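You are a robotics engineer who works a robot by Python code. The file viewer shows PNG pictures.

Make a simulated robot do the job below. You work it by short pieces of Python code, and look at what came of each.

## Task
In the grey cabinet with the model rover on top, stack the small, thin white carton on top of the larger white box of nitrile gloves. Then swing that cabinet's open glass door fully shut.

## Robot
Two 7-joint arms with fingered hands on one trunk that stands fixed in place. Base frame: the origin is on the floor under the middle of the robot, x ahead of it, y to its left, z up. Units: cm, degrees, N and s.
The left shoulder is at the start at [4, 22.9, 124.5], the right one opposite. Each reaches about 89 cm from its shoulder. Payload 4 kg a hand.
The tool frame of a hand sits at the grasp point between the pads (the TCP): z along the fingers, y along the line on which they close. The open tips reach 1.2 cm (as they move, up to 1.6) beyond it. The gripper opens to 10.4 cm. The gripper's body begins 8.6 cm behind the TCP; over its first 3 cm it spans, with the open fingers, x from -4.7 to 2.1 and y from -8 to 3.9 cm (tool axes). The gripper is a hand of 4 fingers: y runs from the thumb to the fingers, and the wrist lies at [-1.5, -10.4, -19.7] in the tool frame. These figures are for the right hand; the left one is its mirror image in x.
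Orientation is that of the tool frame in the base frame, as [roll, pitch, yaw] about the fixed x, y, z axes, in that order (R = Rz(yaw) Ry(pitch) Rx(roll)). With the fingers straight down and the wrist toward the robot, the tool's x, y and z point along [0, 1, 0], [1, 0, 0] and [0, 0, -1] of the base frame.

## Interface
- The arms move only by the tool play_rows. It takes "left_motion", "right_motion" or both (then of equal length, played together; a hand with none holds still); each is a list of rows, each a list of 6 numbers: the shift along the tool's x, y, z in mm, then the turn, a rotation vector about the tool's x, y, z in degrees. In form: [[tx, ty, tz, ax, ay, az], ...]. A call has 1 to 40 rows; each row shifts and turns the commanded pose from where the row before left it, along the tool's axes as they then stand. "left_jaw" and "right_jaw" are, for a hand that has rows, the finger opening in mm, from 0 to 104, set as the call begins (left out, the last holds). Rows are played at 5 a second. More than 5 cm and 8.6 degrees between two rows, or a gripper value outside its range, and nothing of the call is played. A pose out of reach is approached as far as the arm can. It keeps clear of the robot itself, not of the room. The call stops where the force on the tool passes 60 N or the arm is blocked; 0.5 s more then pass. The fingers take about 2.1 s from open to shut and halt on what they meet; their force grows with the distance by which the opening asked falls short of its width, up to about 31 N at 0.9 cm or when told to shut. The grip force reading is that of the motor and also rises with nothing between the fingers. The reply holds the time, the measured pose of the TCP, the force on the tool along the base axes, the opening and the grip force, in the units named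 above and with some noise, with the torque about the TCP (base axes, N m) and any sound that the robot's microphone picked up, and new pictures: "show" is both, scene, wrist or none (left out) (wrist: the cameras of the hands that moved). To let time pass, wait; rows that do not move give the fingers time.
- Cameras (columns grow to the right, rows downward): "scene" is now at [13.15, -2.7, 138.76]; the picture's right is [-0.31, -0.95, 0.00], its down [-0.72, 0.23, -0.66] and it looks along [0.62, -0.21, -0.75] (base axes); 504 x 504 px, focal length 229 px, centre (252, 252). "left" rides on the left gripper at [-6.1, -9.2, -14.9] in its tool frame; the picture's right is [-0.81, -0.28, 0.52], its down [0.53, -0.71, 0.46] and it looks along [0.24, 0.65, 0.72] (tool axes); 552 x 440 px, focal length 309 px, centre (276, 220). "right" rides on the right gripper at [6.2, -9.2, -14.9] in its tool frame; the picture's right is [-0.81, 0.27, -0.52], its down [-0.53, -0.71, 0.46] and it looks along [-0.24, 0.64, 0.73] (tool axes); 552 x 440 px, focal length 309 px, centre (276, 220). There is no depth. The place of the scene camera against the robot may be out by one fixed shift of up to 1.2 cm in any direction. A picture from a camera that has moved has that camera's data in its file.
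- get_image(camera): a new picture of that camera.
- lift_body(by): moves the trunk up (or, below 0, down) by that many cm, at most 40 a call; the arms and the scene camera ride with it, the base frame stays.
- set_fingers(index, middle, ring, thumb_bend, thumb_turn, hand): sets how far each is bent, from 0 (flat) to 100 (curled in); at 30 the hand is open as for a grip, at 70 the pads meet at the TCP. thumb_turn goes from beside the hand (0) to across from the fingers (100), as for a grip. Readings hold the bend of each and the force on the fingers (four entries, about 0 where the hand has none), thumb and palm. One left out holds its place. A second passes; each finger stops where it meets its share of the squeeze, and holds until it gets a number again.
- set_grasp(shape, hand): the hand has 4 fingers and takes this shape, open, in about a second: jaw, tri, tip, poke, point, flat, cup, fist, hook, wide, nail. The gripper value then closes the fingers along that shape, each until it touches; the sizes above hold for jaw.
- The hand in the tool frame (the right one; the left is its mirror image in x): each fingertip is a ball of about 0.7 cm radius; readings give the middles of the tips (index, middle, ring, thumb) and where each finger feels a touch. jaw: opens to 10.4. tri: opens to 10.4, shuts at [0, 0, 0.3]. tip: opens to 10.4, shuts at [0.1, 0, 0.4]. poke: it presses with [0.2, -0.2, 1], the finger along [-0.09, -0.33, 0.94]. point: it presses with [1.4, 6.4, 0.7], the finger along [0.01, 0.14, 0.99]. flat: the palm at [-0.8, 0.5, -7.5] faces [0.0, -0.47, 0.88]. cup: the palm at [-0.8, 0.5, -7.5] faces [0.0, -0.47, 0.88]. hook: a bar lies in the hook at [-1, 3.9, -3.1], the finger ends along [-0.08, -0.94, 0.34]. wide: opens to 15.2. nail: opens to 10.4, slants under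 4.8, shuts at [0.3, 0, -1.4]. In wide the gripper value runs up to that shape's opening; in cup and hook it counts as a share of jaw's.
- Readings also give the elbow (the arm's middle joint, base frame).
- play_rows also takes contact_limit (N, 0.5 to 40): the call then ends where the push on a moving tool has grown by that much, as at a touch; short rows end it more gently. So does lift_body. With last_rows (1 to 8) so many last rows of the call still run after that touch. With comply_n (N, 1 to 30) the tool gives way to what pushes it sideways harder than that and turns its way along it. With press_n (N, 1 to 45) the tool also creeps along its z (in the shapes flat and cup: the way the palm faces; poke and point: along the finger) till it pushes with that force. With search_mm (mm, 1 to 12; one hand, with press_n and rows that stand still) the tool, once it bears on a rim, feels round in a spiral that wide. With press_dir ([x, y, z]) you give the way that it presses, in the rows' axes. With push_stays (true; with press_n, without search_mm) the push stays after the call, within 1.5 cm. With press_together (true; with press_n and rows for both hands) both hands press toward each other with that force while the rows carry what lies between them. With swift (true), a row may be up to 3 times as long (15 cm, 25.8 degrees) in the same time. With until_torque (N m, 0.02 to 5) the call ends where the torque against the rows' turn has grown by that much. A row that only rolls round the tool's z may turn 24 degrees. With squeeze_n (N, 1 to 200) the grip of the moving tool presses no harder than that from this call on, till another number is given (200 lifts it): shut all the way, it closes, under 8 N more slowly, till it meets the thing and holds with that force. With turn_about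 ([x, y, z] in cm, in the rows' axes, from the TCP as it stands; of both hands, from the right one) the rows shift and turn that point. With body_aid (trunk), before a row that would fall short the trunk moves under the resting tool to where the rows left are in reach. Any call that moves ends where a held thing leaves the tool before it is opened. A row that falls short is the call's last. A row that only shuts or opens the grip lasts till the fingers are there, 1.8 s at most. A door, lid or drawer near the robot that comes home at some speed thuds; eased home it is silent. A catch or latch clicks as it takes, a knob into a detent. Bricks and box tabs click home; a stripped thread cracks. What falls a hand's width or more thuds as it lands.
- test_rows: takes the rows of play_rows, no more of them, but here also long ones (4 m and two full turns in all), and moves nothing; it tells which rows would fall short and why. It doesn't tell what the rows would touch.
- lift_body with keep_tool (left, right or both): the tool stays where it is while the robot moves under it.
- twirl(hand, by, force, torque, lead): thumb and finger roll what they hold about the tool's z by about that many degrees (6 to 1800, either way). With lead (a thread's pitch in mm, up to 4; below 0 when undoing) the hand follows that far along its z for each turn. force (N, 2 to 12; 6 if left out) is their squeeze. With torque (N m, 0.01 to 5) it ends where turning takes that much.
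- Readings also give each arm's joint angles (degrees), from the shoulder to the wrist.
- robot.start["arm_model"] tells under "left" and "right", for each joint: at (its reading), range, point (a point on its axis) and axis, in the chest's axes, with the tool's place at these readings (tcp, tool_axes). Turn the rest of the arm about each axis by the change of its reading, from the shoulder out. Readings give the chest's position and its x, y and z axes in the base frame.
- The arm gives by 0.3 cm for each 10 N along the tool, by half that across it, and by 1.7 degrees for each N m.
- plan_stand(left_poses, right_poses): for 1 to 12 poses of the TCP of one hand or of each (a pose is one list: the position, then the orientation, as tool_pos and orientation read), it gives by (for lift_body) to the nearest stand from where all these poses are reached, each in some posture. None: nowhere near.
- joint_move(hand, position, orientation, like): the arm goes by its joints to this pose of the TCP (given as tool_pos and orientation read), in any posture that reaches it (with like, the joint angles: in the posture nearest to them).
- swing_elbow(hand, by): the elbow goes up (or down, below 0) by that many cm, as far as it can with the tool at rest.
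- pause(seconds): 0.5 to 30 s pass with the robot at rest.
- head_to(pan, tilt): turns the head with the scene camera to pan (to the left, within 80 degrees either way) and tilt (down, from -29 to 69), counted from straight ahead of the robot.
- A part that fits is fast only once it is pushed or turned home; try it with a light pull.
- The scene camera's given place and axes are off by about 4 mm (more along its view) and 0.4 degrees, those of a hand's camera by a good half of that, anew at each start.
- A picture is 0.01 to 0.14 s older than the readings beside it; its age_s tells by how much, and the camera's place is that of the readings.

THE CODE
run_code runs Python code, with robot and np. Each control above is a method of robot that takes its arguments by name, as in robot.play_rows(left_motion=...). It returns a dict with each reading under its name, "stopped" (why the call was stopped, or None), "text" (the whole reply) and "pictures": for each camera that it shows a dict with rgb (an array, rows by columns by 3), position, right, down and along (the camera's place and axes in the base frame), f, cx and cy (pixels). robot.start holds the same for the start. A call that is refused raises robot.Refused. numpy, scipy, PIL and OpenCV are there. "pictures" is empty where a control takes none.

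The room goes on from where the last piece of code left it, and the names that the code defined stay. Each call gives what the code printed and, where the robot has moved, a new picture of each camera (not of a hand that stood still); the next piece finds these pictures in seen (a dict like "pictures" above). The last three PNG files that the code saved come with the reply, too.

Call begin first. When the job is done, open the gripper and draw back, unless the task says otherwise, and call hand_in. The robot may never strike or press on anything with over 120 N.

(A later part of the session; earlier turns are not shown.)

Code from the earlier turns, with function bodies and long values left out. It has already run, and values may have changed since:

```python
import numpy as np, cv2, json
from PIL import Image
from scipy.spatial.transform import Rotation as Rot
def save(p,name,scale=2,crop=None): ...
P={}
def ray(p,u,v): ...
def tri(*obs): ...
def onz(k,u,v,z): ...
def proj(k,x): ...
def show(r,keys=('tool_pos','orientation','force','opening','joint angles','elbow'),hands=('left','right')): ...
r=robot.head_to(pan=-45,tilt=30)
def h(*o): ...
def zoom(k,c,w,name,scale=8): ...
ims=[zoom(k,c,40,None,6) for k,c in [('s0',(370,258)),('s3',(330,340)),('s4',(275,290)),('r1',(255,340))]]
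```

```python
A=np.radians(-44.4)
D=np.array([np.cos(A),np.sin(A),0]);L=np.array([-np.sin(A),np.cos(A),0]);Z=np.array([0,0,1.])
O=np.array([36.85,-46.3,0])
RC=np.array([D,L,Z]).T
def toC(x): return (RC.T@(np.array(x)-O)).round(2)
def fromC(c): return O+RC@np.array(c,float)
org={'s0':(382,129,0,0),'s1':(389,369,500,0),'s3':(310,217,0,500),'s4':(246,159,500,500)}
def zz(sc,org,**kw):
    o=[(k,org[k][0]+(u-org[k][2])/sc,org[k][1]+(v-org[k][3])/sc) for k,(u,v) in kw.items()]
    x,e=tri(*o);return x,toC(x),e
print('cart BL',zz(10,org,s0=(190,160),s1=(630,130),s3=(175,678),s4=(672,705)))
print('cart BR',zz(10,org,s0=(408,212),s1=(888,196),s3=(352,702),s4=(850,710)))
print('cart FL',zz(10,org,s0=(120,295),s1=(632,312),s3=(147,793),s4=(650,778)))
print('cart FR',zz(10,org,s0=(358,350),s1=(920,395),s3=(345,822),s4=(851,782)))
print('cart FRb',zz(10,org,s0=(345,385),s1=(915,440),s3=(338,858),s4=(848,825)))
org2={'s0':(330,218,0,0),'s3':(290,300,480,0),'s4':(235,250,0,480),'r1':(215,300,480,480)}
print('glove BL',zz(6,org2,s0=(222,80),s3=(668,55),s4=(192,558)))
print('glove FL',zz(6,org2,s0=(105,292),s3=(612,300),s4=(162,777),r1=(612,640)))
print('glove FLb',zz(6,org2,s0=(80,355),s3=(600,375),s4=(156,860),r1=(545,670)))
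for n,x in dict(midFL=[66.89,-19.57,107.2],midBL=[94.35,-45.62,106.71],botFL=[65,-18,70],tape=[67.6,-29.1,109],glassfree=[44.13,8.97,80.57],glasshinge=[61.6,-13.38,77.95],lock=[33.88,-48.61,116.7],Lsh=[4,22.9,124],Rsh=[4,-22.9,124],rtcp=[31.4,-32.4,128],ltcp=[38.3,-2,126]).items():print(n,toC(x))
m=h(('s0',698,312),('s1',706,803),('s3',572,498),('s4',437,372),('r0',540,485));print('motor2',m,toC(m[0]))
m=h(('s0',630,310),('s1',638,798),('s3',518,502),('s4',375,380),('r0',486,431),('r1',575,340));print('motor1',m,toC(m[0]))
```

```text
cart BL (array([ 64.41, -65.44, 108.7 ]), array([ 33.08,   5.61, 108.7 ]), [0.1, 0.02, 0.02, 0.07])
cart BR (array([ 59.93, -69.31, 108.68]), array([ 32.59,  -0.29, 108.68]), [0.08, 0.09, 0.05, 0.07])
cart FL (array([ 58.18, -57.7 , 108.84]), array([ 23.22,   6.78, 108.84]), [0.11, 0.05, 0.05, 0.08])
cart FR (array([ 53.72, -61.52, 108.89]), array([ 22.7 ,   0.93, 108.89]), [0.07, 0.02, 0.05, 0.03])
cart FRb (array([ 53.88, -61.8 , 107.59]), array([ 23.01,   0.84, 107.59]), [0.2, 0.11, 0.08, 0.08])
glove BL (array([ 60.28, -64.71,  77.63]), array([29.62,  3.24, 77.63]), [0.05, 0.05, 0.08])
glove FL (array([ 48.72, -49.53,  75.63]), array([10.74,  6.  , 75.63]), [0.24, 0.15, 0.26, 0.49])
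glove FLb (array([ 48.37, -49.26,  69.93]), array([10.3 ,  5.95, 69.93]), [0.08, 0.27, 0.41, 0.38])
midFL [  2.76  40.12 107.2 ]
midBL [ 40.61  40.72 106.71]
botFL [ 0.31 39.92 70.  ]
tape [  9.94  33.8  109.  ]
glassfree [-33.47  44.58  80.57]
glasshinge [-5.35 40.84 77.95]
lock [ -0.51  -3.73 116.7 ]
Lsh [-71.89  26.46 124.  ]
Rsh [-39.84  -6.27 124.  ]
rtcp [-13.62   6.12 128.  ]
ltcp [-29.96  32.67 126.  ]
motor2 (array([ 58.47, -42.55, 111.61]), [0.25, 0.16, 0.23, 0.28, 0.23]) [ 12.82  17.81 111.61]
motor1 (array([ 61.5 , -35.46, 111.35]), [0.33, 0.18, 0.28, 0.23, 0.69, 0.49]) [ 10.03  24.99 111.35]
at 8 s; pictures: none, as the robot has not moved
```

```python
AM=robot.start['arm_model']
def Rof(o): return Rot.from_euler('xyz',o,degrees=True).as_matrix()
def fk(hand,q,chest,cax):
    m=AM[hand];R=np.eye(3);t=np.zeros(3);pts=[];axs=[]
    for i in range(7):
        p=np.array(m['point'][i]);a=np.array(m['axis'][i]);a=a/np.linalg.norm(a)
        pts.append(R@p+t);axs.append(R@a)
        Ri=Rot.from_rotvec(a*np.radians(q[i]-m['at'][i])).as_matrix()
        t=R@(p-Ri@p)+t;R=R@Ri
    C=np.array(cax).T
    return np.array(chest)+C@(R@np.array(m['tcp'])+t), C@R@np.array(m['tool_axes']).T, np.array(chest)+np.array(pts)@C.T, np.array(axs)@C.T
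st=robot.pause(seconds=0.5)
for hd in ['left','right']:
    p,R,pts,axs=fk(hd,st[hd+'_joint angles'],st['chest position'],st['chest axes'])
    print(p,st[hd+'_tool_pos'],Rot.from_matrix(R).as_euler('xyz',degrees=True),st[hd+'_orientation']);print(pts.round(1),st[hd+'_elbow'])
R=Rof(st['right_orientation'])
for f in st['right_fingertips']:
    print(proj('s4',np.array(st['right_tool_pos'])+R@f)*2)
r0=robot.start
for k in ['s1','s3']:
  for f in st['right_fingertips']:
    print(k,proj(k,np.array(r0['right_tool_pos'])+Rof(r0['right_orientation'])@f)*2)
for k in ['s1','s2','s3']:
  for f in st['left_fingertips']:
    print(k,proj(k,np.array(r0['left_tool_pos'])+Rof(r0['left_orientation'])@f)*2)
```

```text
[ 36.37887784  -1.99527059 127.19293057] [38.36, -2.05, 126.65] [ 1.79247574e+02 -4.01210221e-02  9.00613088e+01] [179.9, -0.2, 90.1]
[[  3.7  15.8 109.5]
 [  3.7  22.9 109.5]
 [ 10.1  25.7 117.1]
 [ 25.1  29.3 135.9]
 [ 26.6  20.1 141. ]
 [ 25.7  -0.5 146.8]
 [ 29.   -0.5 142.4]] [25.12, 29.27, 136.1]
[ 29.53776738 -32.49664675 129.07133663] [31.47, -32.53, 128.78] [1.79297759e+02 1.48820970e-01 9.00735548e+01] [-179.9, 0.1, 90.1]
[[  3.7 -15.8 109.5]
 [  3.7 -22.9 109.5]
 [  0.9 -30.7 115.5]
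 [ -3.8 -48.3 131.7]
 [  3.4 -45.  138.7]
 [ 18.9 -34.  148.7]
 [ 22.2 -34.  144.3]] [-3.4, -48.41, 132.06]
[496.66875255 203.38555228]
[513.19826242 206.13846684]
[530.50937469 200.38058627]
[668.74783262 193.19180651]
s1 [811.92286487 557.5609349 ]
s1 [828.66618637 557.78319731]
s1 [847.13474333 551.24509601]
s1 [1084.73819186  588.6132767 ]
s3 [684.81459541 230.38967822]
s3 [700.83905501 232.70545297]
s3 [719.62684087 226.4456297 ]
s3 [905.50224869 218.83047082]
s1 [345.41404228 593.5471774 ]
s1 [316.80580729 597.1199076 ]
s1 [284.91504837 590.43462819]
s1 [322.77825622 654.48177869]
s2 [800.4683089  372.96287304]
s2 [765.76011019 374.64182256]
s2 [732.16674241 364.72651106]
s2 [865.26464691 397.87253474]
s3 [145.49426612 265.9967616 ]
s3 [105.18576642 269.36623332]
s3 [ 52.73525977 257.60113185]
s3 [ 82.66490352 271.05866074]
at 9 s; pictures: scene
```

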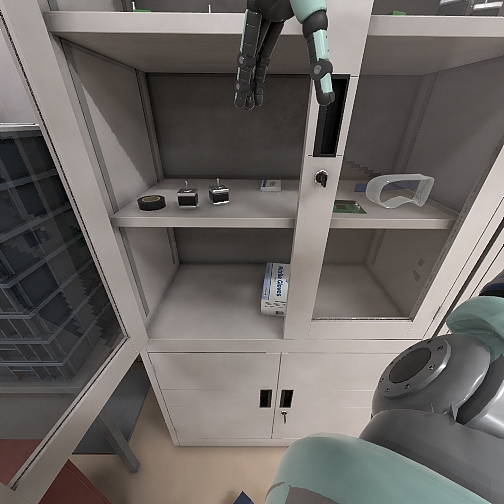

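```python
from scipy.optimize import least_squares
def tipw(r,hd,i): return np.array(r[hd+'_tool_pos'])+Rof(r[hd+'_orientation'])@np.array(r[hd+'_fingertips'][i])
obs=[('s4',tipw(st,'right',0),481,203),('s4',tipw(st,'right',1),499,206),('s4',tipw(st,'right',2),516,202),('s4',tipw(st,'right',3),652,196),
('s1',tipw(r0,'left',3),300,655),('s2',tipw(r0,'left',3),838,398),('s2',tipw(r0,'left',0),788,370),('s2',tipw(r0,'left',1),750,371),('s2',tipw(r0,'left',2),718,362),
('s3',tipw(r0,'right',3),884,218),('s3',tipw(r0,'right',0),671,228),('s3',tipw(r0,'left',3),48,272),('s3',tipw(r0,'left',0),125,262),('s1',tipw(r0,'right',0),796,556)]
def res(s): return np.concatenate([proj(k,x-s)*2-[u,v] for k,x,u,v in obs])
s=least_squares(res,np.zeros(3));print(s.x,s.fun.round(1))
```

```text
[-0.44646438 -0.76839614 -0.01193462] [ 2.3 -0.2  1.4 -0.4  2.1 -2.2  0.9 -3.6  1.1 -2.7 -5.2 -3.2 -5.4  1.7
 -0.8  2.4 -1.3  1.8  1.6  0.4 -0.2  2.1  3.4 -1.6  2.1  3.6  1.   1. ]
at 9 s; pictures: none, as the robot has not moved
```

```python
SH=np.array([-0.45,-0.77,0.0])
def addS(k,p):
    p=dict(p);p['position']=np.array(p['position'])+SH;P[k]=p;return p
for k in ['s0','s1','s2','s3','s4']: addS(k,P[k])
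for n,o in dict(rdBL=[('s0',710,610),('s3',658,790),('s4',567,678),('r1',388,750),('r0',350,761)],
  midFL=[('s0',497,340),('s1',497,832),('s3',398,542),('r0',362,326),('l0',822,326),('s4',222,434),('r1',415,223),('l1',780,205)],
  topFLunder=[('s1',499,580),('s3',368,301),('s4',101,64),('r0',503,82)],
  topBLunder=[('s4',292,146),('r1',843,92)],
  midFLunder=[('s0',497,357),('s1',499,852),('s3',400,555),('s4',226,453),('l0',826,340),('l1',785,225)],
  midBL=[('s0',588,248),('s1',583,708),('s3',477,447),('s4',328,357),('r1',688,245),('l0',905,45)]).items():
    m=h(*o);print(n,toC(m[0]),m[1])
CAX=st['chest axes']
def chest_at(z): return np.array([3.3,0,z])   # +2 cm in x so that the model's TCP meets the readings
def toolR(p,yaw=-6.7,roll=0):
    # sideways pinch: y to the right, z forward-down by p
    a=np.radians(yaw);f=D*np.cos(a)+L*np.sin(a);l=np.cross(Z,f)
    p=np.radians(p);z=f*np.cos(p)-Z*np.sin(p);y=-l;x=np.cross(y,z)
    return np.array([x,y,z]).T@Rot.from_euler('x',roll,degrees=True).as_matrix()
def ik(hand,pos,R,cz,q0,q3=None):
    rg=np.array(AM[hand]['range'])
    def f(q):
        p,Rq,_,_=fk(hand,q,chest_at(cz),CAX)
        e=list(p-pos)+list(Rot.from_matrix(Rq@R.T).as_rotvec()*30)
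        if q3 is not None:e.append((q[2]-q3)*0.1)
        return e
    s=least_squares(f,np.clip(q0,rg[:,0]+1,rg[:,1]-1),bounds=(rg[:,0],rg[:,1]),max_nfev=60)
    return s.x,np.linalg.norm(s.fun)
BOX={'rdoor':([-0.5,-45,60],[2.2,0,180]),'top':([2.5,-45,136.5],[41,41,140]),'mid':([2.5,-45,103.7],[41,41,107]),'bot':([0,-45,0],[41,41,70.3]),
 'm2':([9.5,13.8,107],[16,20.5,113.7]),'m1':([7,21,107],[13.5,27.5,113.7]),'left':([0,39.5,0],[41,42,180])}
def dbox(p,b):
    return np.linalg.norm(np.maximum(0,np.maximum(np.array(b[0])-p,p-np.array(b[1]))),axis=-1)
def clear(hand,q,cz):
    p,R,pts,_=fk(hand,q,chest_at(cz),CAX)
    out={}
    segs={'up':(pts[1],pts[3]),'fore':(pts[3],pts[5]),'hand':(pts[5],p+R@np.array([-1.2,-1,-8]))}
    for n,(a,b) in segs.items():
        c=(np.linspace(a,b,20)-O)@RC
        dd={k:dbox(c,bx).min() for k,bx in BOX.items()}
        k=min(dd,key=dd.get);out[n]=(k,round(float(dd[k]),1))
    return out,toC(pts[3]),toC(pts[5])
rng=np.random.default_rng(0)
for p in [55,65,75,85]:
  for cz in [122,130]:
    pos=fromC([27.9,2.4,108.2]);R=toolR(p)
    for q3 in [-90,-60,-30,0,30,60,90]:
        best=None
        for q0 in [[70,45,q3,40,0,30,0],[70,45,q3,40,-90,30,-90],[70,45,q3,40,90,30,90]]:
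            q,e=ik('right',pos,R,cz,q0,q3)
            if e<0.3: best=q;break
        if best is not None: print(p,cz,best.round(0),*clear('right',best,cz))
```

```text
rdBL [-0.46 -0.37 71.5 ] [0.31, 0.24, 0.31, 0.21, 0.28]
midFL [  2.67  39.54 107.41] [0.19, 0.22, 0.31, 0.24, 0.17, 0.32, 0.03, 0.12]
topFLunder [  3.23  39.64 137.45] [0.16, 0.17, 0.64, 0.67]
topBLunder [ 22.47  31.85 134.31] [1.88, 1.88]
midFLunder [  2.77  39.58 105.02] [0.31, 0.48, 0.21, 0.57, 0.15, 0.33]
midBL [ 40.25  39.96 106.94] [0.5, 0.16, 0.32, 0.4, 0.57, 0.37]
55 122 [  92.   57.  -90.   66. -137.  109.  -26.] {'up': ('rdoor', 3.9), 'fore': ('rdoor', 0.0), 'hand': ('mid', 7.1)} [ -4.37  -9.47 122.63] [ 16.64  14.23 123.49]
55 122 [  75.   54.  -60.   66. -156.  114.  -36.] {'up': ('rdoor', 4.0), 'fore': ('rdoor', 0.0), 'hand': ('mid', 7.1)} [ -4.55  -8.59 117.64] [ 16.64  14.23 123.49]
55 122 [ 56.  30.   0.  66. 145. 112. -68.] {'up': ('rdoor', 7.3), 'fore': ('rdoor', 4.4), 'hand': ('mid', 7.1)} [ -7.71   1.18 107.97] [ 16.65  14.24 123.49]
55 122 [ 62.  11.  30.  66. 111.  95. -82.] {'up': ('mid', 13.5), 'fore': ('m2', 5.3), 'hand': ('mid', 7.1)} [-10.96  10.44 108.39] [ 16.65  14.24 123.49]
55 122 [ 75.  -2.  60.  66.  81.  75. -84.] {'up': ('mid', 17.7), 'fore': ('m2', 7.3), 'hand': ('mid', 7.1)} [-13.55  17.42 114.43] [ 16.65  14.24 123.49]
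55 122 [ 92.  -6.  90.  66.  50.  58. -75.] {'up': ('top', 21.8), 'fore': ('m2', 9.7), 'hand': ('mid', 7.1)} [-14.57  19.68 122.98] [ 16.65  14.24 123.49]
55 130 [  83.   56.  -90.   65. -137.  102.  -20.] {'up': ('rdoor', 3.9), 'fore': ('rdoor', 0.0), 'hand': ('mid', 7.1)} [ -4.43  -9.12 127.37] [ 16.64  14.23 123.49]
55 130 [  66.   53.  -60.   65. -155.  108.  -29.] {'up': ('rdoor', 4.6), 'fore': ('rdoor', 0.0), 'hand': ('mid', 7.1)} [ -5.15  -8.76 122.39] [ 16.64  14.23 123.49]
55 130 [ 48.  29.   0.  65. 149. 107. -60.] {'up': ('rdoor', 8.8), 'fore': ('rdoor', 4.2), 'hand': ('mid', 7.1)} [ -9.34  -0.12 112.41] [ 16.65  14.24 123.49]
55 130 [ 54.  11.  30.  65. 116.  92. -74.] {'up': ('rdoor', 14.9), 'fore': ('m2', 6.7), 'hand': ('mid', 7.1)} [-12.5    8.87 112.27] [ 16.65  14.24 123.49]
55 130 [ 66.  -2.  60.  65.  86.  72. -78.] {'up': ('mid', 20.0), 'fore': ('m2', 8.3), 'hand': ('mid', 7.1)} [-14.44  16.24 117.66] [ 16.65  14.24 123.49]
55 130 [ 83.  -6.  90.  65.  55.  55. -71.] {'up': ('top', 20.1), 'fore': ('m2', 9.8), 'hand': ('mid', 7.1)} [-14.55  19.31 125.8 ] [ 16.65  14.24 123.49]
65 122 [  94.   53.  -90.   55. -132.  109.  -36.] {'up': ('rdoor', 3.7), 'fore': ('rdoor', 0.0), 'hand': ('mid', 7.9)} [ -4.18  -7.11 123.48] [ 19.47  13.9  125.44]
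65 122 [  80.   50.  -61.   55. -152.  115.  -45.] {'up': ('rdoor', 3.7), 'fore': ('rdoor', 0.0), 'hand': ('mid', 7.9)} [ -4.22  -6.1  119.18] [ 19.58  13.87 125.41]
65 122 [ 64.  30.   0.  55. 146. 114. -73.] {'up': ('rdoor', 6.6), 'fore': ('rdoor', 4.7), 'hand': ('mid', 7.9)} [ -6.61   2.47 111.53] [ 19.47  13.91 125.44]
65 122 [ 68.  15.  30.  55. 112. 101. -84.] {'up': ('mid', 12.6), 'fore': ('m2', 6.7), 'hand': ('mid', 7.9)} [ -9.     9.67 112.18] [ 19.48  13.91 125.44]
65 122 [ 79.   4.  60.  55.  81.  84. -86.] {'up': ('mid', 16.9), 'fore': ('m2', 8.7), 'hand': ('mid', 7.9)} [-11.07  15.14 117.1 ] [ 19.48  13.91 125.44]
65 122 [ 94.  -0.  90.  55.  49.  69. -79.] {'up': ('top', 19.1), 'fore': ('top', 11.1), 'hand': ('mid', 7.9)} [-12.05  16.87 124.17] [ 19.48  13.91 125.44]
65 130 [  85.   52.  -90.   55. -130.  103.  -31.] {'up': ('rdoor', 3.7), 'fore': ('rdoor', 0.0), 'hand': ('mid', 7.9)} [ -4.2   -7.01 128.09] [ 19.47  13.9  125.44]
65 130 [  71.   50.  -60.   55. -151.  109.  -39.] {'up': ('rdoor', 4.2), 'fore': ('rdoor', 0.0), 'hand': ('mid', 7.9)} [ -4.72  -6.49 123.59] [ 19.47  13.9  125.44]
65 130 [ 56.  30.   0.  55. 151. 109. -66.] {'up': ('rdoor', 7.5), 'fore': ('rdoor', 4.3), 'hand': ('mid', 7.9)} [ -7.89   1.28 115.63] [ 19.47  13.9  125.44]
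65 130 [ 60.  15.  30.  55. 117.  97. -78.] {'up': ('rdoor', 12.9), 'fore': ('m2', 8.4), 'hand': ('mid', 7.9)} [-10.22   8.45 115.8 ] [ 19.48  13.91 125.44]
65 130 [ 71.   4.  60.  55.  86.  81. -81.] {'up': ('rdoor', 18.3), 'fore': ('m2', 10.0), 'hand': ('mid', 7.9)} [-11.79  14.35 120.29] [ 19.48  13.91 125.44]
65 130 [ 85.  -0.  90.  55.  55.  66. -76.] {'up': ('top', 17.3), 'fore': ('top', 10.1), 'hand': ('mid', 7.9)} [-12.04  16.77 127.16] [ 19.48  13.91 125.44]
75 122 [  95.   46.  -90.   39. -128.  110.  -49.] {'up': ('rdoor', 3.7), 'fore': ('rdoor', 0.0), 'hand': ('mid', 8.6)} [ -4.21  -3.17 124.25] [ 22.59  13.54 126.86]
75 122 [  84.   44.  -60.   39. -153.  115.  -56.] {'up': ('rdoor', 3.7), 'fore': ('rdoor', 0.2), 'hand': ('mid', 8.6)} [ -4.22  -2.3  120.98] [ 22.59  13.54 126.86]
75 122 [ 74.  29.   0.  39. 145. 113. -77.] {'up': ('rdoor', 6.4), 'fore': ('rdoor', 5.3), 'hand': ('mid', 8.6)} [ -5.71   3.75 116.49] [ 22.59  13.54 126.86]
75 122 [ 77.  19.  30.  39. 112. 105. -84.] {'up': ('rdoor', 10.4), 'fore': ('m2', 9.0), 'hand': ('mid', 8.6)} [ -7.09   8.11 117.17] [ 22.6   13.54 126.86]
75 122 [ 84.  11.  60.  39.  80.  93. -85.] {'up': ('rdoor', 13.9), 'fore': ('top', 9.6), 'hand': ('mid', 8.6)} [ -8.34  11.43 120.33] [ 22.6   13.54 126.86]
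75 122 [ 95.   9.  90.  39.  48.  83. -80.] {'up': ('rdoor', 15.1), 'fore': ('top', 9.6), 'hand': ('mid', 8.6)} [ -9.02  12.46 124.88] [ 22.6   13.54 126.86]
75 130 [  87.   46.  -90.   40. -126.  103.  -44.] {'up': ('rdoor', 3.7), 'fore': ('rdoor', 0.0), 'hand': ('mid', 8.6)} [ -4.16  -3.36 128.6 ] [ 22.59  13.54 126.86]
75 130 [  76.   45.  -60.   40. -150.  109.  -50.] {'up': ('rdoor', 4.0), 'fore': ('rdoor', 0.0), 'hand': ('mid', 8.6)} [ -4.5   -2.82 125.22] [ 22.59  13.54 126.86]
75 130 [ 65.  29.   0.  40. 151. 109. -71.] {'up': ('rdoor', 6.7), 'fore': ('rdoor', 4.8), 'hand': ('mid', 8.6)} [ -6.5    2.89 120.19] [ 22.59  13.54 126.86]
75 130 [ 68.  19.  30.  40. 118. 101. -79.] {'up': ('rdoor', 10.5), 'fore': ('rdoor', 8.8), 'hand': ('mid', 8.6)} [ -7.86   7.42 120.57] [ 22.59  13.54 126.86]
75 130 [ 76.  11.  60.  40.  86.  89. -81.] {'up': ('rdoor', 13.9), 'fore': ('top', 9.6), 'hand': ('mid', 8.6)} [ -8.83  11.14 123.57] [ 22.6   13.54 126.86]
75 130 [ 87.   8.  90.  40.  54.  78. -77.] {'up': ('top', 14.3), 'fore': ('top', 8.8), 'hand': ('mid', 8.6)} [ -9.06  12.66 128.16] [ 22.59  13.54 126.86]
at 9 s; pictures: none, as the robot has not moved
```

```python
Z6=[[0]*6]
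r=robot.head_to(pan=-55,tilt=0)
ims=[]
for shp in ['tri','tip','nail']:
    r=robot.set_grasp(shape=shp,hand='right');print(shp,r['right_opening'],r['right_fingertips'],r['right_bend'])
    for j in [80,58]:
        r=robot.play_rows(right_motion=Z6*5,right_jaw=j,show='both');print('  ',j,r['right_opening'],r['right_fingertips'],r['right_bend'])
    ims.append(r['pictures']['scene']['rgb'])
    print(r['pictures'].keys())
Image.fromarray(np.hstack(ims).astype(np.uint8)).save('shapes.png')
```

```text
tri 10.21 [[0.82, 5.79, 0.3], [-0.93, 5.88, 0.36], [-2.52, -0.8, -5.01], [0.01, -5.9, 0.2]] [31.0, 30.0, 92.0, 30.0, 97.0]
   80 7.86 [[0.8, 4.74, 0.44], [-0.92, 4.73, 0.4], [-2.51, -0.67, -5.52], [0.04, -4.73, 0.31]] [39.0, 40.0, 95.0, 40.0, 99.0]
   58 5.7 [[0.82, 3.59, 0.43], [-0.98, 3.62, 0.3], [-2.51, -0.67, -5.52], [-0.01, -3.73, 0.3]] [48.0, 48.0, 95.0, 49.0, 100.0]
dict_keys(['scene', 'right'])
tip 9.8 [[0.12, 5.89, 0.14], [-0.86, -0.4, -4.49], [-2.51, -0.67, -5.52], [-0.05, -5.95, 0.13]] [30.0, 91.0, 95.0, 34.0, 97.0]
   80 7.76 [[0.0, 4.74, 0.44], [-0.9, -0.4, -4.72], [-2.51, -0.67, -5.52], [0.05, -4.82, 0.3]] [39.0, 93.0, 95.0, 40.0, 99.0]
   58 5.71 [[-0.06, 3.45, 0.41], [-0.9, -0.4, -4.72], [-2.51, -0.67, -5.52], [0.0, -3.76, 0.37]] [48.0, 93.0, 95.0, 48.0, 100.0]
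dict_keys(['scene', 'right'])
nail 9.66 [[0.02, 5.84, 0.19], [-0.9, -0.4, -4.72], [-2.51, -0.67, -5.52], [0.0, -5.87, 0.17]] [31.0, 93.0, 95.0, 30.0, 97.0]
   80 8.05 [[0.05, 4.63, 0.38], [-0.9, -0.4, -4.72], [-2.51, -0.67, -5.52], [-0.01, -4.67, 0.36]] [39.0, 93.0, 95.0, 39.0, 99.0]
   58 5.83 [[-0.05, 3.65, -0.58], [-0.9, -0.4, -4.72], [-2.51, -0.67, -5.52], [0.0, -3.67, -0.65]] [52.0, 93.0, 95.0, 38.0, 100.0]
dict_keys(['scene', 'right'])
at 24 s; pictures: scene, right, shapes.png
```

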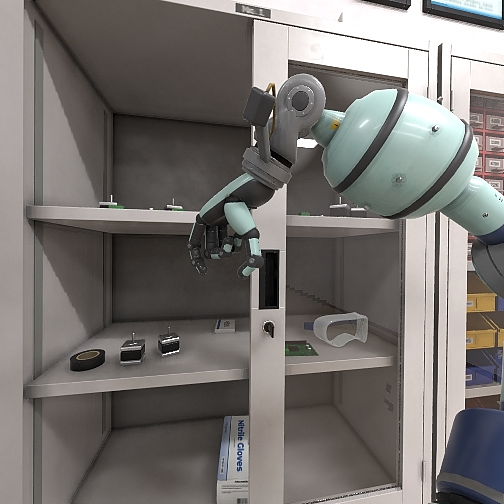

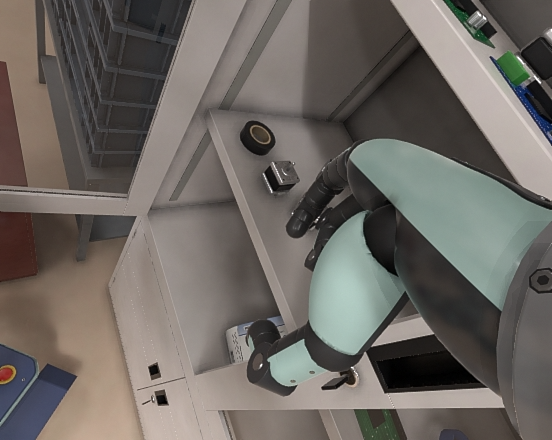

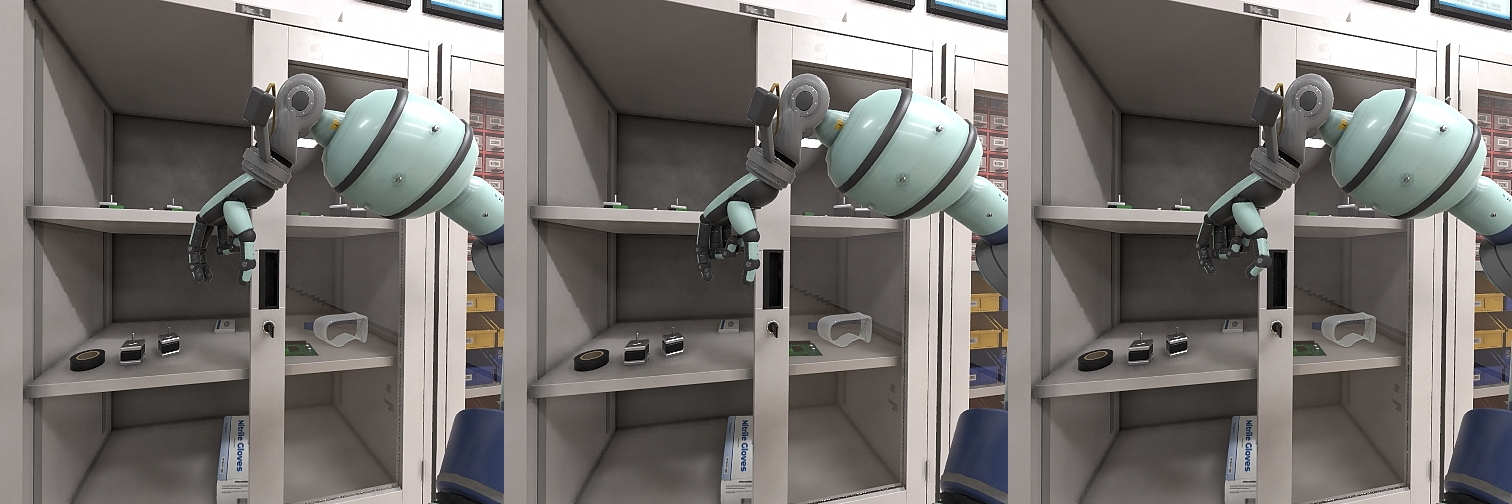

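```python
addS('s5',seen['scene'])
st=robot.pause(seconds=0.5)
p,R,pts,axs=fk('right',st['right_joint angles'],st['chest position'],st['chest axes'])
Rr=Rof(st['right_orientation']);w=np.array(st['right_tool_pos'])+Rr@[-1.5,-10.4,-19.7];e=np.array(st['right_elbow'])
print(w,pts[5],e,pts[3],np.linalg.norm(w-e))
im=cv2.resize(np.array(P['s5']['rgb']).astype(np.uint8),None,fx=2,fy=2,interpolation=cv2.INTER_CUBIC)
def dot(im,k,x,c,sc=2,r=3): cv2.circle(im,tuple(int(v) for v in proj(k,x)*sc),r,c,-1)
dot(im,'s5',w,(255,0,0));dot(im,'s5',pts[5],(0,0,255))
u=(e-w)/np.linalg.norm(e-w);a=np.cross(u,Z);a/=np.linalg.norm(a);b=np.cross(u,a)
for s_,rad in [(4,2),(6,4.5),(10,6.5),(16,6.5),(20,4),(25,3.5)]:
    dot(im,'s5',w+u*s_,(255,255,0))
    for t in np.linspace(0,2*np.pi,60): dot(im,'s5',w+u*s_+rad*(a*np.cos(t)+b*np.sin(t)),(255,0,255),r=1)
Image.fromarray(im).save('ov.png')
r=robot.head_to(pan=-80,tilt=15);addS('s6',r['pictures']['scene']);save(P['s6'],'s6.png')
r=robot.head_to(pan=55,tilt=10);addS('s7',r['pictures']['scene']);save(P['s7'],'s7.png')
```

```text
[ 20.84697252 -34.08367226 148.47070937] [ 18.71644335 -33.96189663 148.7217438 ] [ -3.75 -48.4  131.71] [ -3.86455709 -48.26373871 131.69457713] 33.02861903867351
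at 29 s; pictures: scene, ov.png, s6.png, s7.png
```

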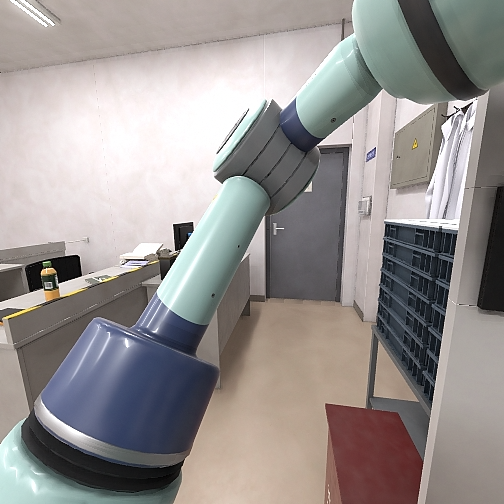

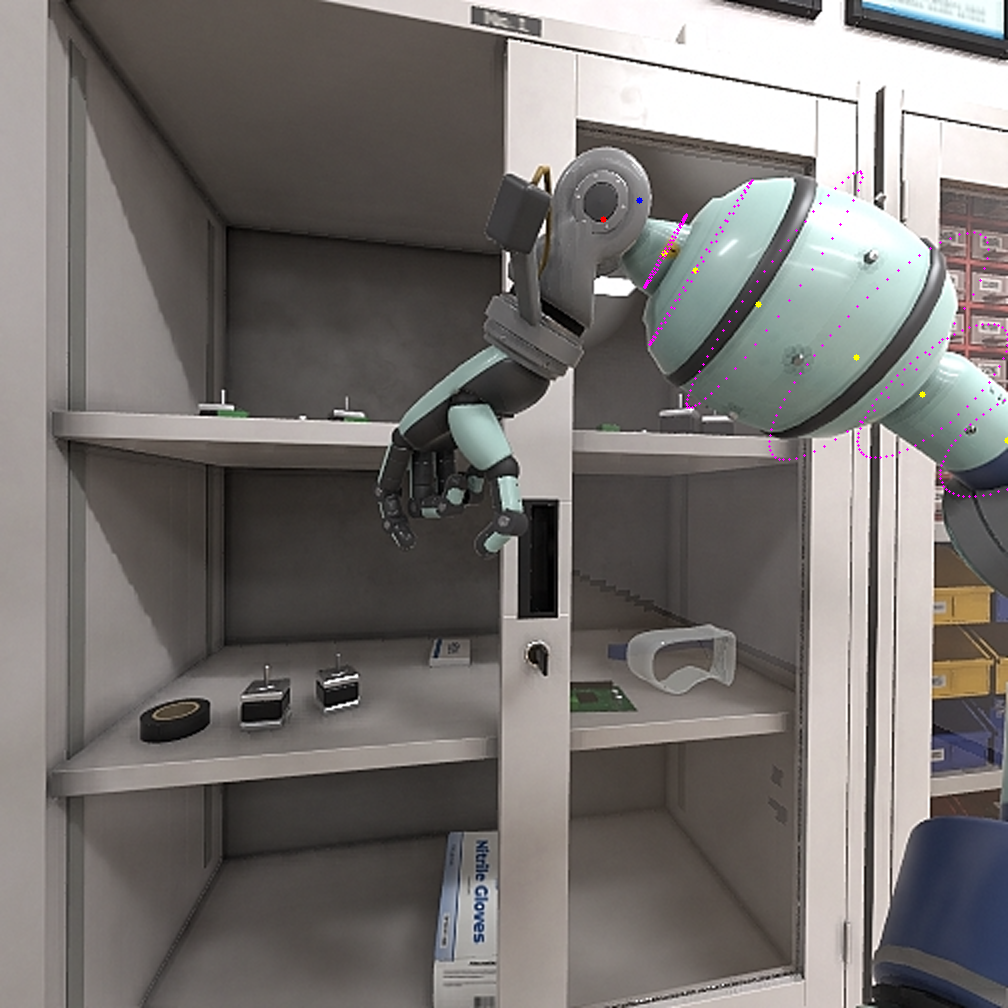

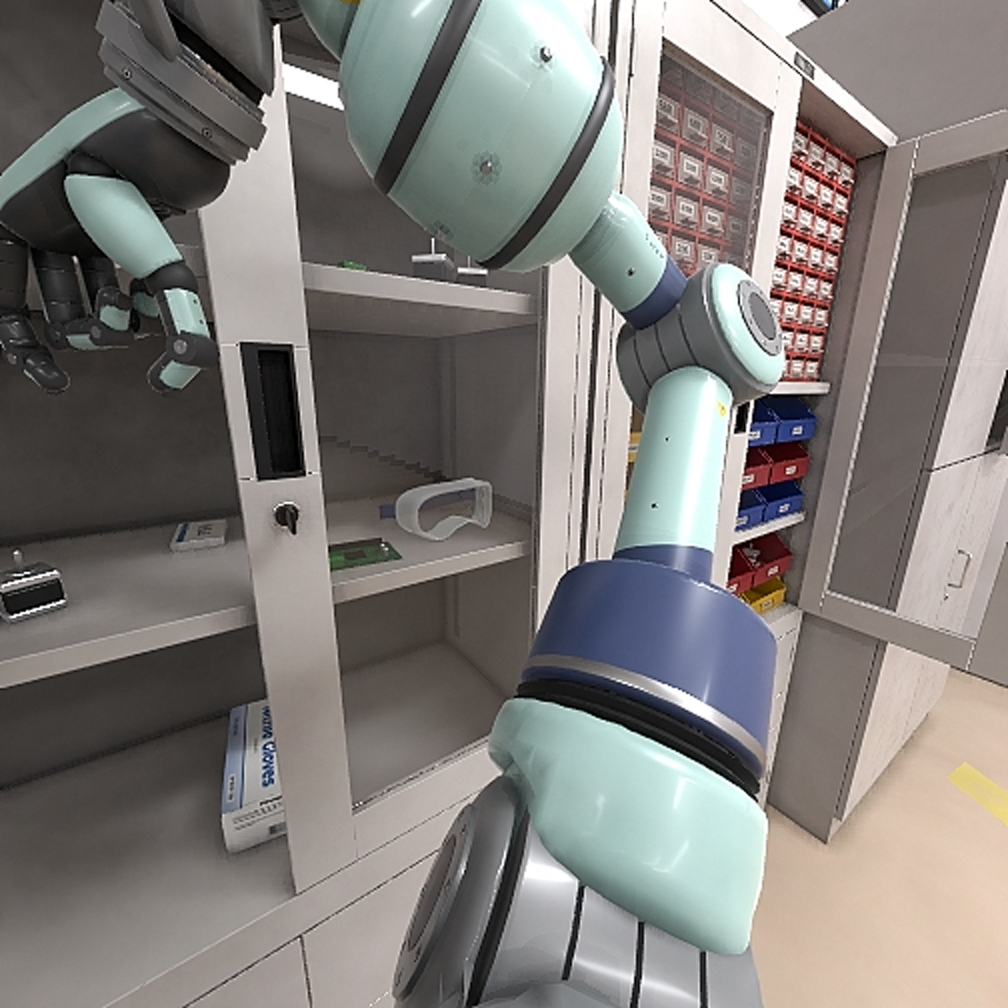

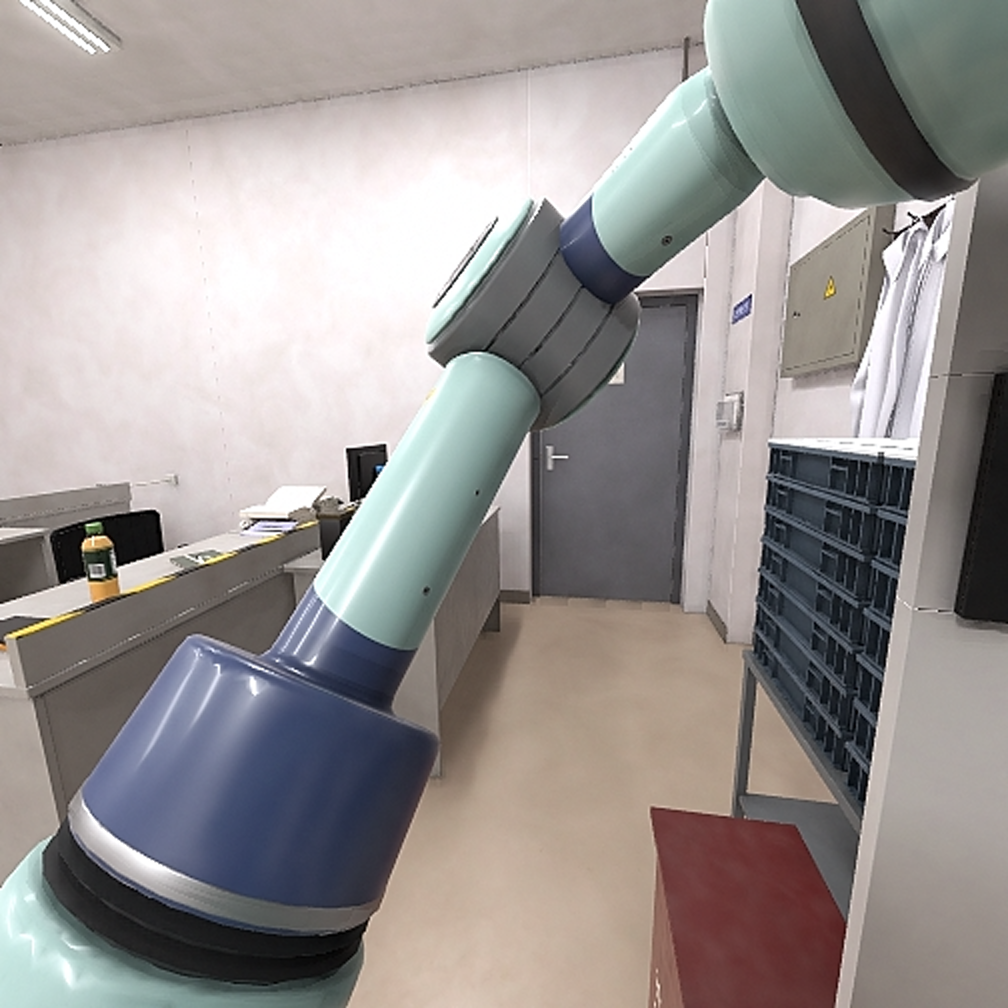

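```python
for n,o in dict(redcorner=[('s0',110,622),('s2',378,757),('s7',650,808)],crate=[('s0',290,195),('s1',310,697),('s2',682,500),('s3',183,440),('l0',532,320),('l1',412,190)],
  doorfreebot=[('s0',320,708),('l0',748,797),('l1',700,795)],glassfree=[('s0',342,644),('s2',552,954),('s3',226,948),('l0',752,735),('l1',708,717),('s4',20,975)],
  glasshinge=[('s0',472,520),('s2',756,878),('s3',388,728),('l0',855,523),('r0',236,455),('l1',830,468),('r1',254,393),('s4',255,672)],
  seam_free_low=[('s0',68,440),('s2',479,659),('l0',381,753),('l1',321,744),('s7',897,604)],
  seam_free_up=[('s2',472,516),('s7',930,377)],
  rdoor_handle_low=[('s3',745,502),('s4',609,311),('s5',502,618),('s6',240,484),('r1',723,671)],
  rdoor_top=[('s1',968,78),('s5',507,38)]).items():
    m=h(*o);print(n,m[0],toC(m[0]),m[1])
```

```text
redcorner [67.81 48.78 66.35] [-44.4   89.59  66.35] [0.2, 0.2, 0.11]
crate [ 70.48   0.58 124.35] [ -8.77  57.02 124.35] [0.22, 0.43, 0.17, 0.03, 0.12, 0.35]
doorfreebot [39.62 13.72 72.85] [-40.01  44.82  72.85] [0.31, 0.5, 0.2]
glassfree [43.93  8.38 80.12] [-33.2   44.02  80.12] [0.48, 0.16, 0.21, 0.33, 0.38, 0.18]
glasshinge [ 60.47 -13.84  79.16] [-5.84 39.72 79.16] [0.36, 0.17, 0.5, 0.58, 0.46, 0.5, 0.43, 0.18]
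seam_free_low [ 41.45  16.1  121.08] [-40.37  47.8  121.08] [1.35, 1.93, 6.15, 1.8, 1.24]
seam_free_up [ 40.16  14.7  132.2 ] [-40.31  45.9  132.2 ] [0.18, 0.18]
rdoor_handle_low [ 36.2  -46.56 120.61] [ -0.28  -0.64 120.61] [0.3, 0.22, 0.19, 0.27, 0.15]
rdoor_top [ 36.52 -46.81 178.27] [ 1.2000e-01 -6.0000e-01  1.7827e+02] [0.23, 0.23]
at 29 s; pictures: none, as the robot has not moved
```

```python
import time
def rotv(a,th):
    K=np.array([[0,-a[2],a[1]],[a[2],0,-a[0]],[-a[1],a[0],0]])
    return np.eye(3)+np.sin(th)[:,None,None]*K+(1-np.cos(th))[:,None,None]*(K@K)
CM=np.array(CAX).T
OFFX=np.array([3.3,0,0])
def fkb(hand,Q,cz):
    Q=np.atleast_2d(Q);n=len(Q);m=AM[hand];R=np.tile(np.eye(3),(n,1,1));t=np.zeros((n,3));pts=[]
    for i in range(7):
        p=np.array(m['point'][i]);a=np.array(m['axis'][i]);a=a/np.linalg.norm(a)
        pts.append(R@p+t)
        Ri=rotv(a,np.radians(Q[:,i]-m['at'][i]))
        t=np.einsum('nij,nj->ni',R,p-Ri@p)+t;R=R@Ri
    ch=OFFX+np.outer(np.ones(n)*cz,Z)
    pts=np.stack(pts,1)@CM.T+ch[:,None]
    return ch+(R@np.array(m['tcp'])+t)@CM.T, CM@R@np.array(m['tool_axes']).T, pts
HS=[('cam',[6.6,-9.8,-15.8],3.0),('cable',[4,-10,-19],2.0),('flange',[-1.5,-5.7,-13.8],4.3),('palm',[-1.2,-2.3,-10],4.2),('knuck',[-1.2,2,-6.5],3.5),('fing',[-1,4.6,-3.6],2.6),('thumb',[0,-4.8,-4],1.8),('tipf',[0,4.6,0.3],0.9),('tipt',[0,-4.6,0.3],0.9)]
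NAMES=['sh','up1','up2','elb','tube','bulb1','bulb2','wrist']+[x[0] for x in HS]
RAD=np.array([6.5,3.5,3.5,6.5,3.3,6.8,6.8,4.5]+[x[2] for x in HS])
def spheres(hand,Q,cz):
    p,R,pts=fkb(hand,Q,cz);s,e,w=pts[:,1],pts[:,3],pts[:,5]
    u=(e-w)/31.7
    S=[s+(e-s)*0.3,s+(e-s)*0.55,s+(e-s)*0.75,e,w+u*23,w+u*14.5,w+u*10.5,w]
    mir=np.array([1 if hand=='right' else -1,1,1])
    S+=[p+R@(np.array(x[1])*mir) for x in HS]
    return np.stack(S,1),p,R
BOX={'rdoor':([-0.5,-200,0],[2.4,-0.4,180]),'key':([-3,-5.5,114],[0,-2.5,119]),'top':([2.5,-45,137.2],[41,41,140.3]),'topobj':([4,-45,140],[41,41,146]),'mid':([2.5,-45,104.5],[41,41,107.1]),'bot':([-0.5,-45,0],[41,41,70.6]),
 'm2':([10,14.3,107],[16,20,113.9]),'m1':([7,21.3,107],[13,27,113.7]),'tape':([7,30,107],[13,36.5,109.5]),'left':([-1,39,0],[41,42,180]),'back':([40,-45,0],[45,45,180]),'roof':([0,-45,176],[41,41,200]),
 'glove':([10,-10,70],[33,5.7,76.5]),'crate':([-10,56,0],[40,200,125]),'red':([-48,55,0],[-20,92,67])}
HINGE=np.array([-1.0,40.0]);DOOR_ANG=97.5
def sbox(p,b):
    lo,hi=np.array(b[0]),np.array(b[1]);q=np.maximum(lo-p,p-hi)
    return np.linalg.norm(np.maximum(q,0),axis=-1)+np.minimum(q.max(-1),0)
def door_local(c,ang):
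    # u along the door from the hinge, v out of its outer face
    a=np.radians(ang);u=np.array([-np.sin(a),-np.cos(a)]);v=np.array([-np.cos(a),np.sin(a)])
    x=c[...,:2]-HINGE
    return np.stack([x@u,x@v,c[...,2]],-1)
def dists(hand,Q,cz,ang=None,body=True):
    S,p,R=spheres(hand,Q,cz);c=(S-O)@RC
    out={k:sbox(c,b)-RAD for k,b in BOX.items()}
    out['door']=sbox(door_local(c,DOOR_ANG if ang is None else ang),([0,-2.2,71],[40.5,1.2,178]))-RAD
    if body:
        B=S-np.outer(np.ones(len(S))*cz,Z)[:,None]
        x=sbox(B,([-8,-10,-60],[8,10,2]))-6-RAD;x[:,:2]=50;out['chest']=x
        x=np.linalg.norm(B-[5,0,21],axis=-1)-13-RAD;x[:,:1]=50;out['head']=x
    return out,p,R
def report(hand,Q,cz,ang=None,n=3,skip=()):
    out,p,R=dists(hand,Q,cz,ang)
    pts=fkb(hand,Q,cz)[2]
    for i,q in enumerate(np.atleast_2d(Q)):
        l=sorted([(round(float(v[i].min()),1),k,NAMES[int(v[i].argmin())]) for k,v in out.items() if k not in skip])[:n]
        print(i,np.round(q).astype(int),'tcp',toC(p[i]).round(1),'elb',toC(pts[i,3]).round(0),l)
def plan(hand,q0,pos,R,cz,N=14,qinit=None,margin=5.0,qend=None,extra=None,wq=0.05,ang=None,nfev=60):
    rg=np.array(AM[hand]['range']);q0=np.array(q0,float)
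    Q0=np.linspace(q0,qinit,N+1)[1:] if np.ndim(qinit)==1 else qinit
    czs=np.ones(N)*cz
    marg=np.ones(len(RAD))*margin;marg[-2:]=min(margin,2.5)
    def res(Qs):  # Qs (B,N,7)
        B=len(Qs);Qf=np.concatenate([np.tile(q0,(B,1,1)),Qs],1)
        Qm=np.concatenate([Qs,(Qf[:,1:]+Qf[:,:-1])/2],1)
        out,p,Rq=dists(hand,Qm.reshape(-1,7),np.tile(np.r_[czs,czs],B),ang)
        pen=sum(np.maximum(0,(marg if k not in('chest','head') else 2)-v)**2 for k,v in out.items())
        pen=np.sqrt(pen+1e-9).reshape(B,-1)
        p=p.reshape(B,2*N,3);Rq=Rq.reshape(B,2*N,3,3)
        r=[pen,(np.diff(Qf,axis=1)*wq).reshape(B,-1),(np.diff(Qf,2,axis=1)*wq).reshape(B,-1),(np.maximum(0,Qs-rg[:,1]+12)*0.5+np.maximum(0,rg[:,0]+12-Qs)*0.5).reshape(B,-1)]
        if pos is not None: r+=[(p[:,N-1]-pos)*20,((Rq[:,N-1]-R)*400).reshape(B,-1)]
        if qend is not None: r+=[(Qs[:,-1]-qend)*3]
        if extra: r+=[extra(Qs,p[:,:N],Rq[:,:N])]
        return np.concatenate(r,1)
    f=lambda x:res(x.reshape(1,N,7))[0]
    def jac(x):
        X=np.vstack([x,x+np.eye(len(x))*0.02]);r=res(X.reshape(-1,N,7));return ((r[1:]-r[0])/0.02).T
    s=least_squares(f,Q0.ravel(),jac=jac,max_nfev=nfev)
    return np.vstack([q0,s.x.reshape(N,7)]),s.cost
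st=robot.pause(seconds=0.5)
qr=st['right_joint angles']
t=time.time()
Q1,c=plan('right',qr,fromC([27.9,2.4,112]),toolR(72),128,N=20,qinit=np.array([70,15,45,45,100,95,-80.]))
print(c,time.time()-t);report('right',Q1,128)
```

```text
671.9250501158393 9.101948499679565
0 [  26  130   26  109  -50   86 -149] tcp [-13.6   6.  147.7] elb [-26. -29. 150.] [(9.4, 'rdoor', 'knuck'), (12.0, 'topobj', 'fing'), (13.8, 'top', 'tipf')]
1 [  28  124   27  106  -42   86 -145] tcp [-15.7   5.8 149.5] elb [-24. -30. 148.] [(9.7, 'rdoor', 'knuck'), (14.1, 'topobj', 'fing'), (15.6, 'roof', 'wrist')]
2 [  30  118   27  103  -35   87 -141] tcp [-17.8   5.  151.8] elb [-23. -31. 145.] [(10.0, 'rdoor', 'knuck'), (13.7, 'roof', 'wrist'), (16.3, 'topobj', 'fing')]
3 [  33  113   27  100  -27   87 -137] tcp [-19.8   3.3 154.4] elb [-21. -31. 142.] [(9.0, 'rdoor', 'bulb2'), (12.0, 'roof', 'wrist'), (16.5, 'topobj', 'bulb1')]
4 [  36  107   26   98  -18   86 -131] tcp [-21.9   0.8 157.1] elb [-19. -32. 139.] [(6.8, 'rdoor', 'wrist'), (10.9, 'roof', 'wrist'), (13.8, 'topobj', 'bulb1')]
5 [  41  102   23   97   -7   86 -124] tcp [-24.6  -2.8 159.6] elb [-18. -31. 136.] [(5.3, 'rdoor', 'wrist'), (11.0, 'roof', 'wrist'), (11.7, 'topobj', 'bulb1')]
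6 [  49   99   19   99    7   87 -115] tcp [-29.1  -7.7 161.6] elb [-17. -31. 134.] [(5.6, 'rdoor', 'bulb2'), (11.4, 'topobj', 'bulb1'), (12.0, 'roof', 'wrist')]
7 [  59  102   15  102   25   86 -106] tcp [-37.  -14.4 163.9] elb [-19. -33. 135.] [(9.8, 'rdoor', 'bulb2'), (15.3, 'roof', 'wrist'), (15.3, 'top', 'elb')]
8 [ 71 116  14 104  45  79 -98] tcp [-50.1 -20.9 167.3] elb [-27. -37. 136.] [(16.8, 'head', 'fing'), (20.4, 'rdoor', 'elb'), (23.4, 'top', 'elb')]
9 [ 70 136  12  98  65  58 -96] tcp [-55.4 -20.2 180.3] elb [-39. -38. 139.] [(21.8, 'chest', 'up2'), (23.2, 'head', 'knuck'), (30.7, 'rdoor', 'bulb2')]
10 [ 16 136 -19  88  76  28 -98] tcp [ 17.8   2.7 166.4] elb [-24. -25. 152.] [(-2.9, 'rdoor', 'wrist'), (6.1, 'roof', 'tipt'), (6.2, 'topobj', 'wrist')]
11 [ -2 135  37 129  68  46 -99] tcp [-37.1  27.8 156.8] elb [-20. -19. 154.] [(7.4, 'head', 'knuck'), (12.3, 'door', 'tipf'), (13.3, 'rdoor', 'elb')]
12 [-27  83  70 133  51  77 -98] tcp [-29.9  -6.5 158.5] elb [-14. -30. 126.] [(5.3, 'rdoor', 'bulb2'), (8.3, 'top', 'bulb2'), (9.8, 'topobj', 'bulb2')]
13 [-36  30  94 129  47 101 -93] tcp [-35.5 -30.1 140.4] elb [-37. -31. 105.] [(11.1, 'rdoor', 'wrist'), (15.2, 'top', 'cable'), (17.0, 'topobj', 'cam')]
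14 [ 33  46  42  62  75  95 -81] tcp [ 12.3 -41.  126.2] elb [-10. -14. 110.] [(-3.7, 'rdoor', 'bulb1'), (2.7, 'mid', 'bulb1'), (4.6, 'top', 'fing')]
15 [ 45  65  22  24  88 100 -65] tcp [ 12.6 -51.3 126.3] elb [ -8. -20. 121.] [(-3.6, 'rdoor', 'tube'), (4.8, 'top', 'fing'), (6.7, 'mid', 'bulb1')]
16 [ 80  41  20  12  79 104 -58] tcp [ 25.9 -24.8 122.8] elb [ -4.  -4. 127.] [(-2.9, 'rdoor', 'elb'), (1.2, 'key', 'elb'), (2.9, 'back', 'cam')]
17 [ 78   6  28  25  73 102 -65] tcp [ 25.7  10.9 120. ] elb [-11.  15. 123.] [(4.2, 'left', 'wrist'), (4.9, 'm1', 'bulb1'), (5.0, 'top', 'bulb2')]
18 [ 76   9  35  32  77 100 -74] tcp [ 26.7   5.2 117.1] elb [-10.  13. 122.] [(4.6, 'top', 'bulb2'), (4.9, 'm1', 'bulb1'), (5.1, 'm2', 'bulb1')]
19 [ 74  17  42  38  89  99 -80] tcp [ 27.3  -3.1 112. ] elb [ -8.   9. 121.] [(2.6, 'mid', 'tipt'), (4.4, 'm2', 'bulb1'), (4.9, 'rdoor', 'elb')]
20 [ 73  15  38  46 105  99 -85] tcp [ 27.9   2.4 112. ] elb [ -8.  10. 121.] [(2.4, 'top', 'wrist'), (3.7, 'mid', 'tipt'), (5.2, 'topobj', 'wrist')]
at 29 s; pictures: scene
```

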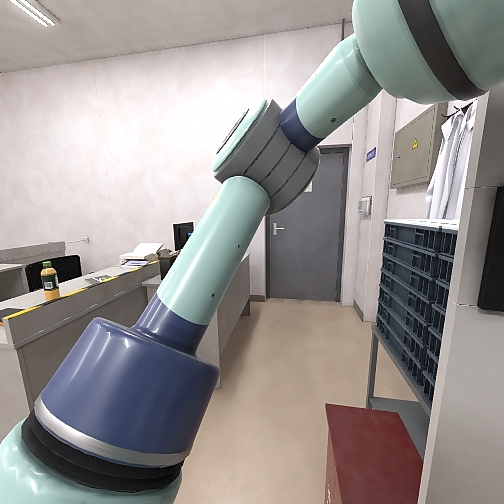

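```python
CZ=128
qg,e=ik('right',fromC([27.9,2.4,111.3]),toolR(70),CZ,[73,15,38,46,105,99,-85],45);print(qg,e)
def ex_out(Qs,p,R):
    S,_,_=spheres('right',Qs[:,-1],CZ);c=(S-O)@RC
    return np.maximum(0,c[...,0]+RAD+4)*2
Q0=np.linspace(qg,[5,5,35,120,105,70,-75],11)[1:]
Qb,c=plan('right',qg,None,None,CZ,N=10,qinit=Q0,extra=ex_out,nfev=80,margin=5)
print(c);Qb=Qb[::-1];report('right',Qb,CZ)
for q in Qb:
    p,R,pts=fkb('right',q,CZ);print((RC.T@R[0]).T[1:].round(2).tolist(),toC(pts[0,5]))
```

```text
[ 72.96276715  11.09421215  45.          49.00126787  97.89970645
  94.59937607 -85.09537212] 4.626268347247623e-13
41.289342174793696
0 [  21  -12   68  133  -45 -103 -111] tcp [-11.3 -20.8  93.8] elb [-33.   7.  96.] [(1.1, 'chest', 'elb'), (4.2, 'key', 'wrist'), (4.2, 'rdoor', 'knuck')]
1 [  45  -12    1  129    6  -34 -115] tcp [ -4.8  27.4 154. ] elb [-25.  18. 107.] [(4.8, 'door', 'fing'), (8.0, 'left', 'tipf'), (9.0, 'topobj', 'tipt')]
2 [  32  -10   -8  125   40   18 -122] tcp [ -8.4  24.  148.7] elb [-29.  14. 101.] [(5.0, 'door', 'cam'), (5.7, 'chest', 'up2'), (8.9, 'top', 'tipt')]
3 [  19   -8    1  114   65   54 -128] tcp [  5.6  15.  125. ] elb [-32.   8.  97.] [(1.8, 'chest', 'elb'), (4.8, 'top', 'fing'), (6.4, 'door', 'cam')]
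4 [  27   -5   10  111   80   71 -129] tcp [ 10.    6.6 121. ] elb [-27.  10.  99.] [(5.0, 'm1', 'cam'), (5.0, 'm2', 'thumb'), (6.1, 'rdoor', 'fing')]
5 [  37   -3   20  105   90   79 -126] tcp [ 14.3   2.1 118.2] elb [-23.  12. 102.] [(5.2, 'rdoor', 'knuck'), (6.1, 'm2', 'thumb'), (6.7, 'm1', 'cam')]
6 [  46   -2   31   99   95   82 -121] tcp [ 17.7  -1.1 116.1] elb [-19.  13. 106.] [(5.7, 'mid', 'tipt'), (5.7, 'rdoor', 'palm'), (6.5, 'top', 'wrist')]
7 [  54   -2   41   92   96   83 -113] tcp [ 20.   -2.9 114.1] elb [-17.  15. 110.] [(4.6, 'mid', 'tipt'), (5.2, 'top', 'wrist'), (5.8, 'm2', 'bulb2')]
8 [  61    0   49   84   95   84 -104] tcp [ 22.   -3.5 112.2] elb [-15.  15. 113.] [(3.5, 'mid', 'tipt'), (4.8, 'rdoor', 'bulb2'), (4.8, 'top', 'wrist')]
9 [ 66   5  50  70  93  87 -95] tcp [ 25.3  -3.4 111.5] elb [-12.  13. 116.] [(3.0, 'mid', 'tipt'), (4.4, 'm2', 'bulb1'), (4.5, 'top', 'wrist')]
10 [ 73  11  45  49  98  95 -85] tcp [ 27.9   2.4 111.3] elb [ -9.  11. 120.] [(3.0, 'mid', 'tipt'), (3.4, 'top', 'wrist'), (5.0, 'm2', 'bulb1')]
[[0.43, 0.4, -0.81], [-0.18, -0.84, -0.51]] [-10.88  -8.9  112.76]
[[-0.24, 0.89, 0.39], [0.72, -0.11, 0.68]] [-17.57  19.59 137.35]
[[-0.49, 0.35, 0.8], [0.75, -0.31, 0.59]] [-18.74  25.06 128.91]
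[[0.1, 0.04, 0.99], [0.83, -0.56, -0.06]] [-12.6   24.28 115.91]
[[0.23, -0.38, 0.9], [0.67, -0.6, -0.43]] [ -6.69  21.48 119.86]
[[0.24, -0.67, 0.71], [0.56, -0.5, -0.66]] [ -0.39  18.05 123.5 ]
[[0.17, -0.86, 0.49], [0.5, -0.35, -0.79]] [  4.8   14.15 126.16]
[[0.06, -0.96, 0.27], [0.47, -0.21, -0.86]] [  8.76  11.   127.49]
[[-0.05, -0.99, 0.11], [0.45, -0.12, -0.88]] [ 12.35   9.29 127.87]
[[-0.13, -0.99, 0.05], [0.41, -0.1, -0.9]] [ 17.09   9.11 128.21]
[[-0.12, -0.99, 0.0], [0.34, -0.04, -0.94]] [ 21.01  13.73 129.32]
at 29 s; pictures: none, as the robot has not moved
```

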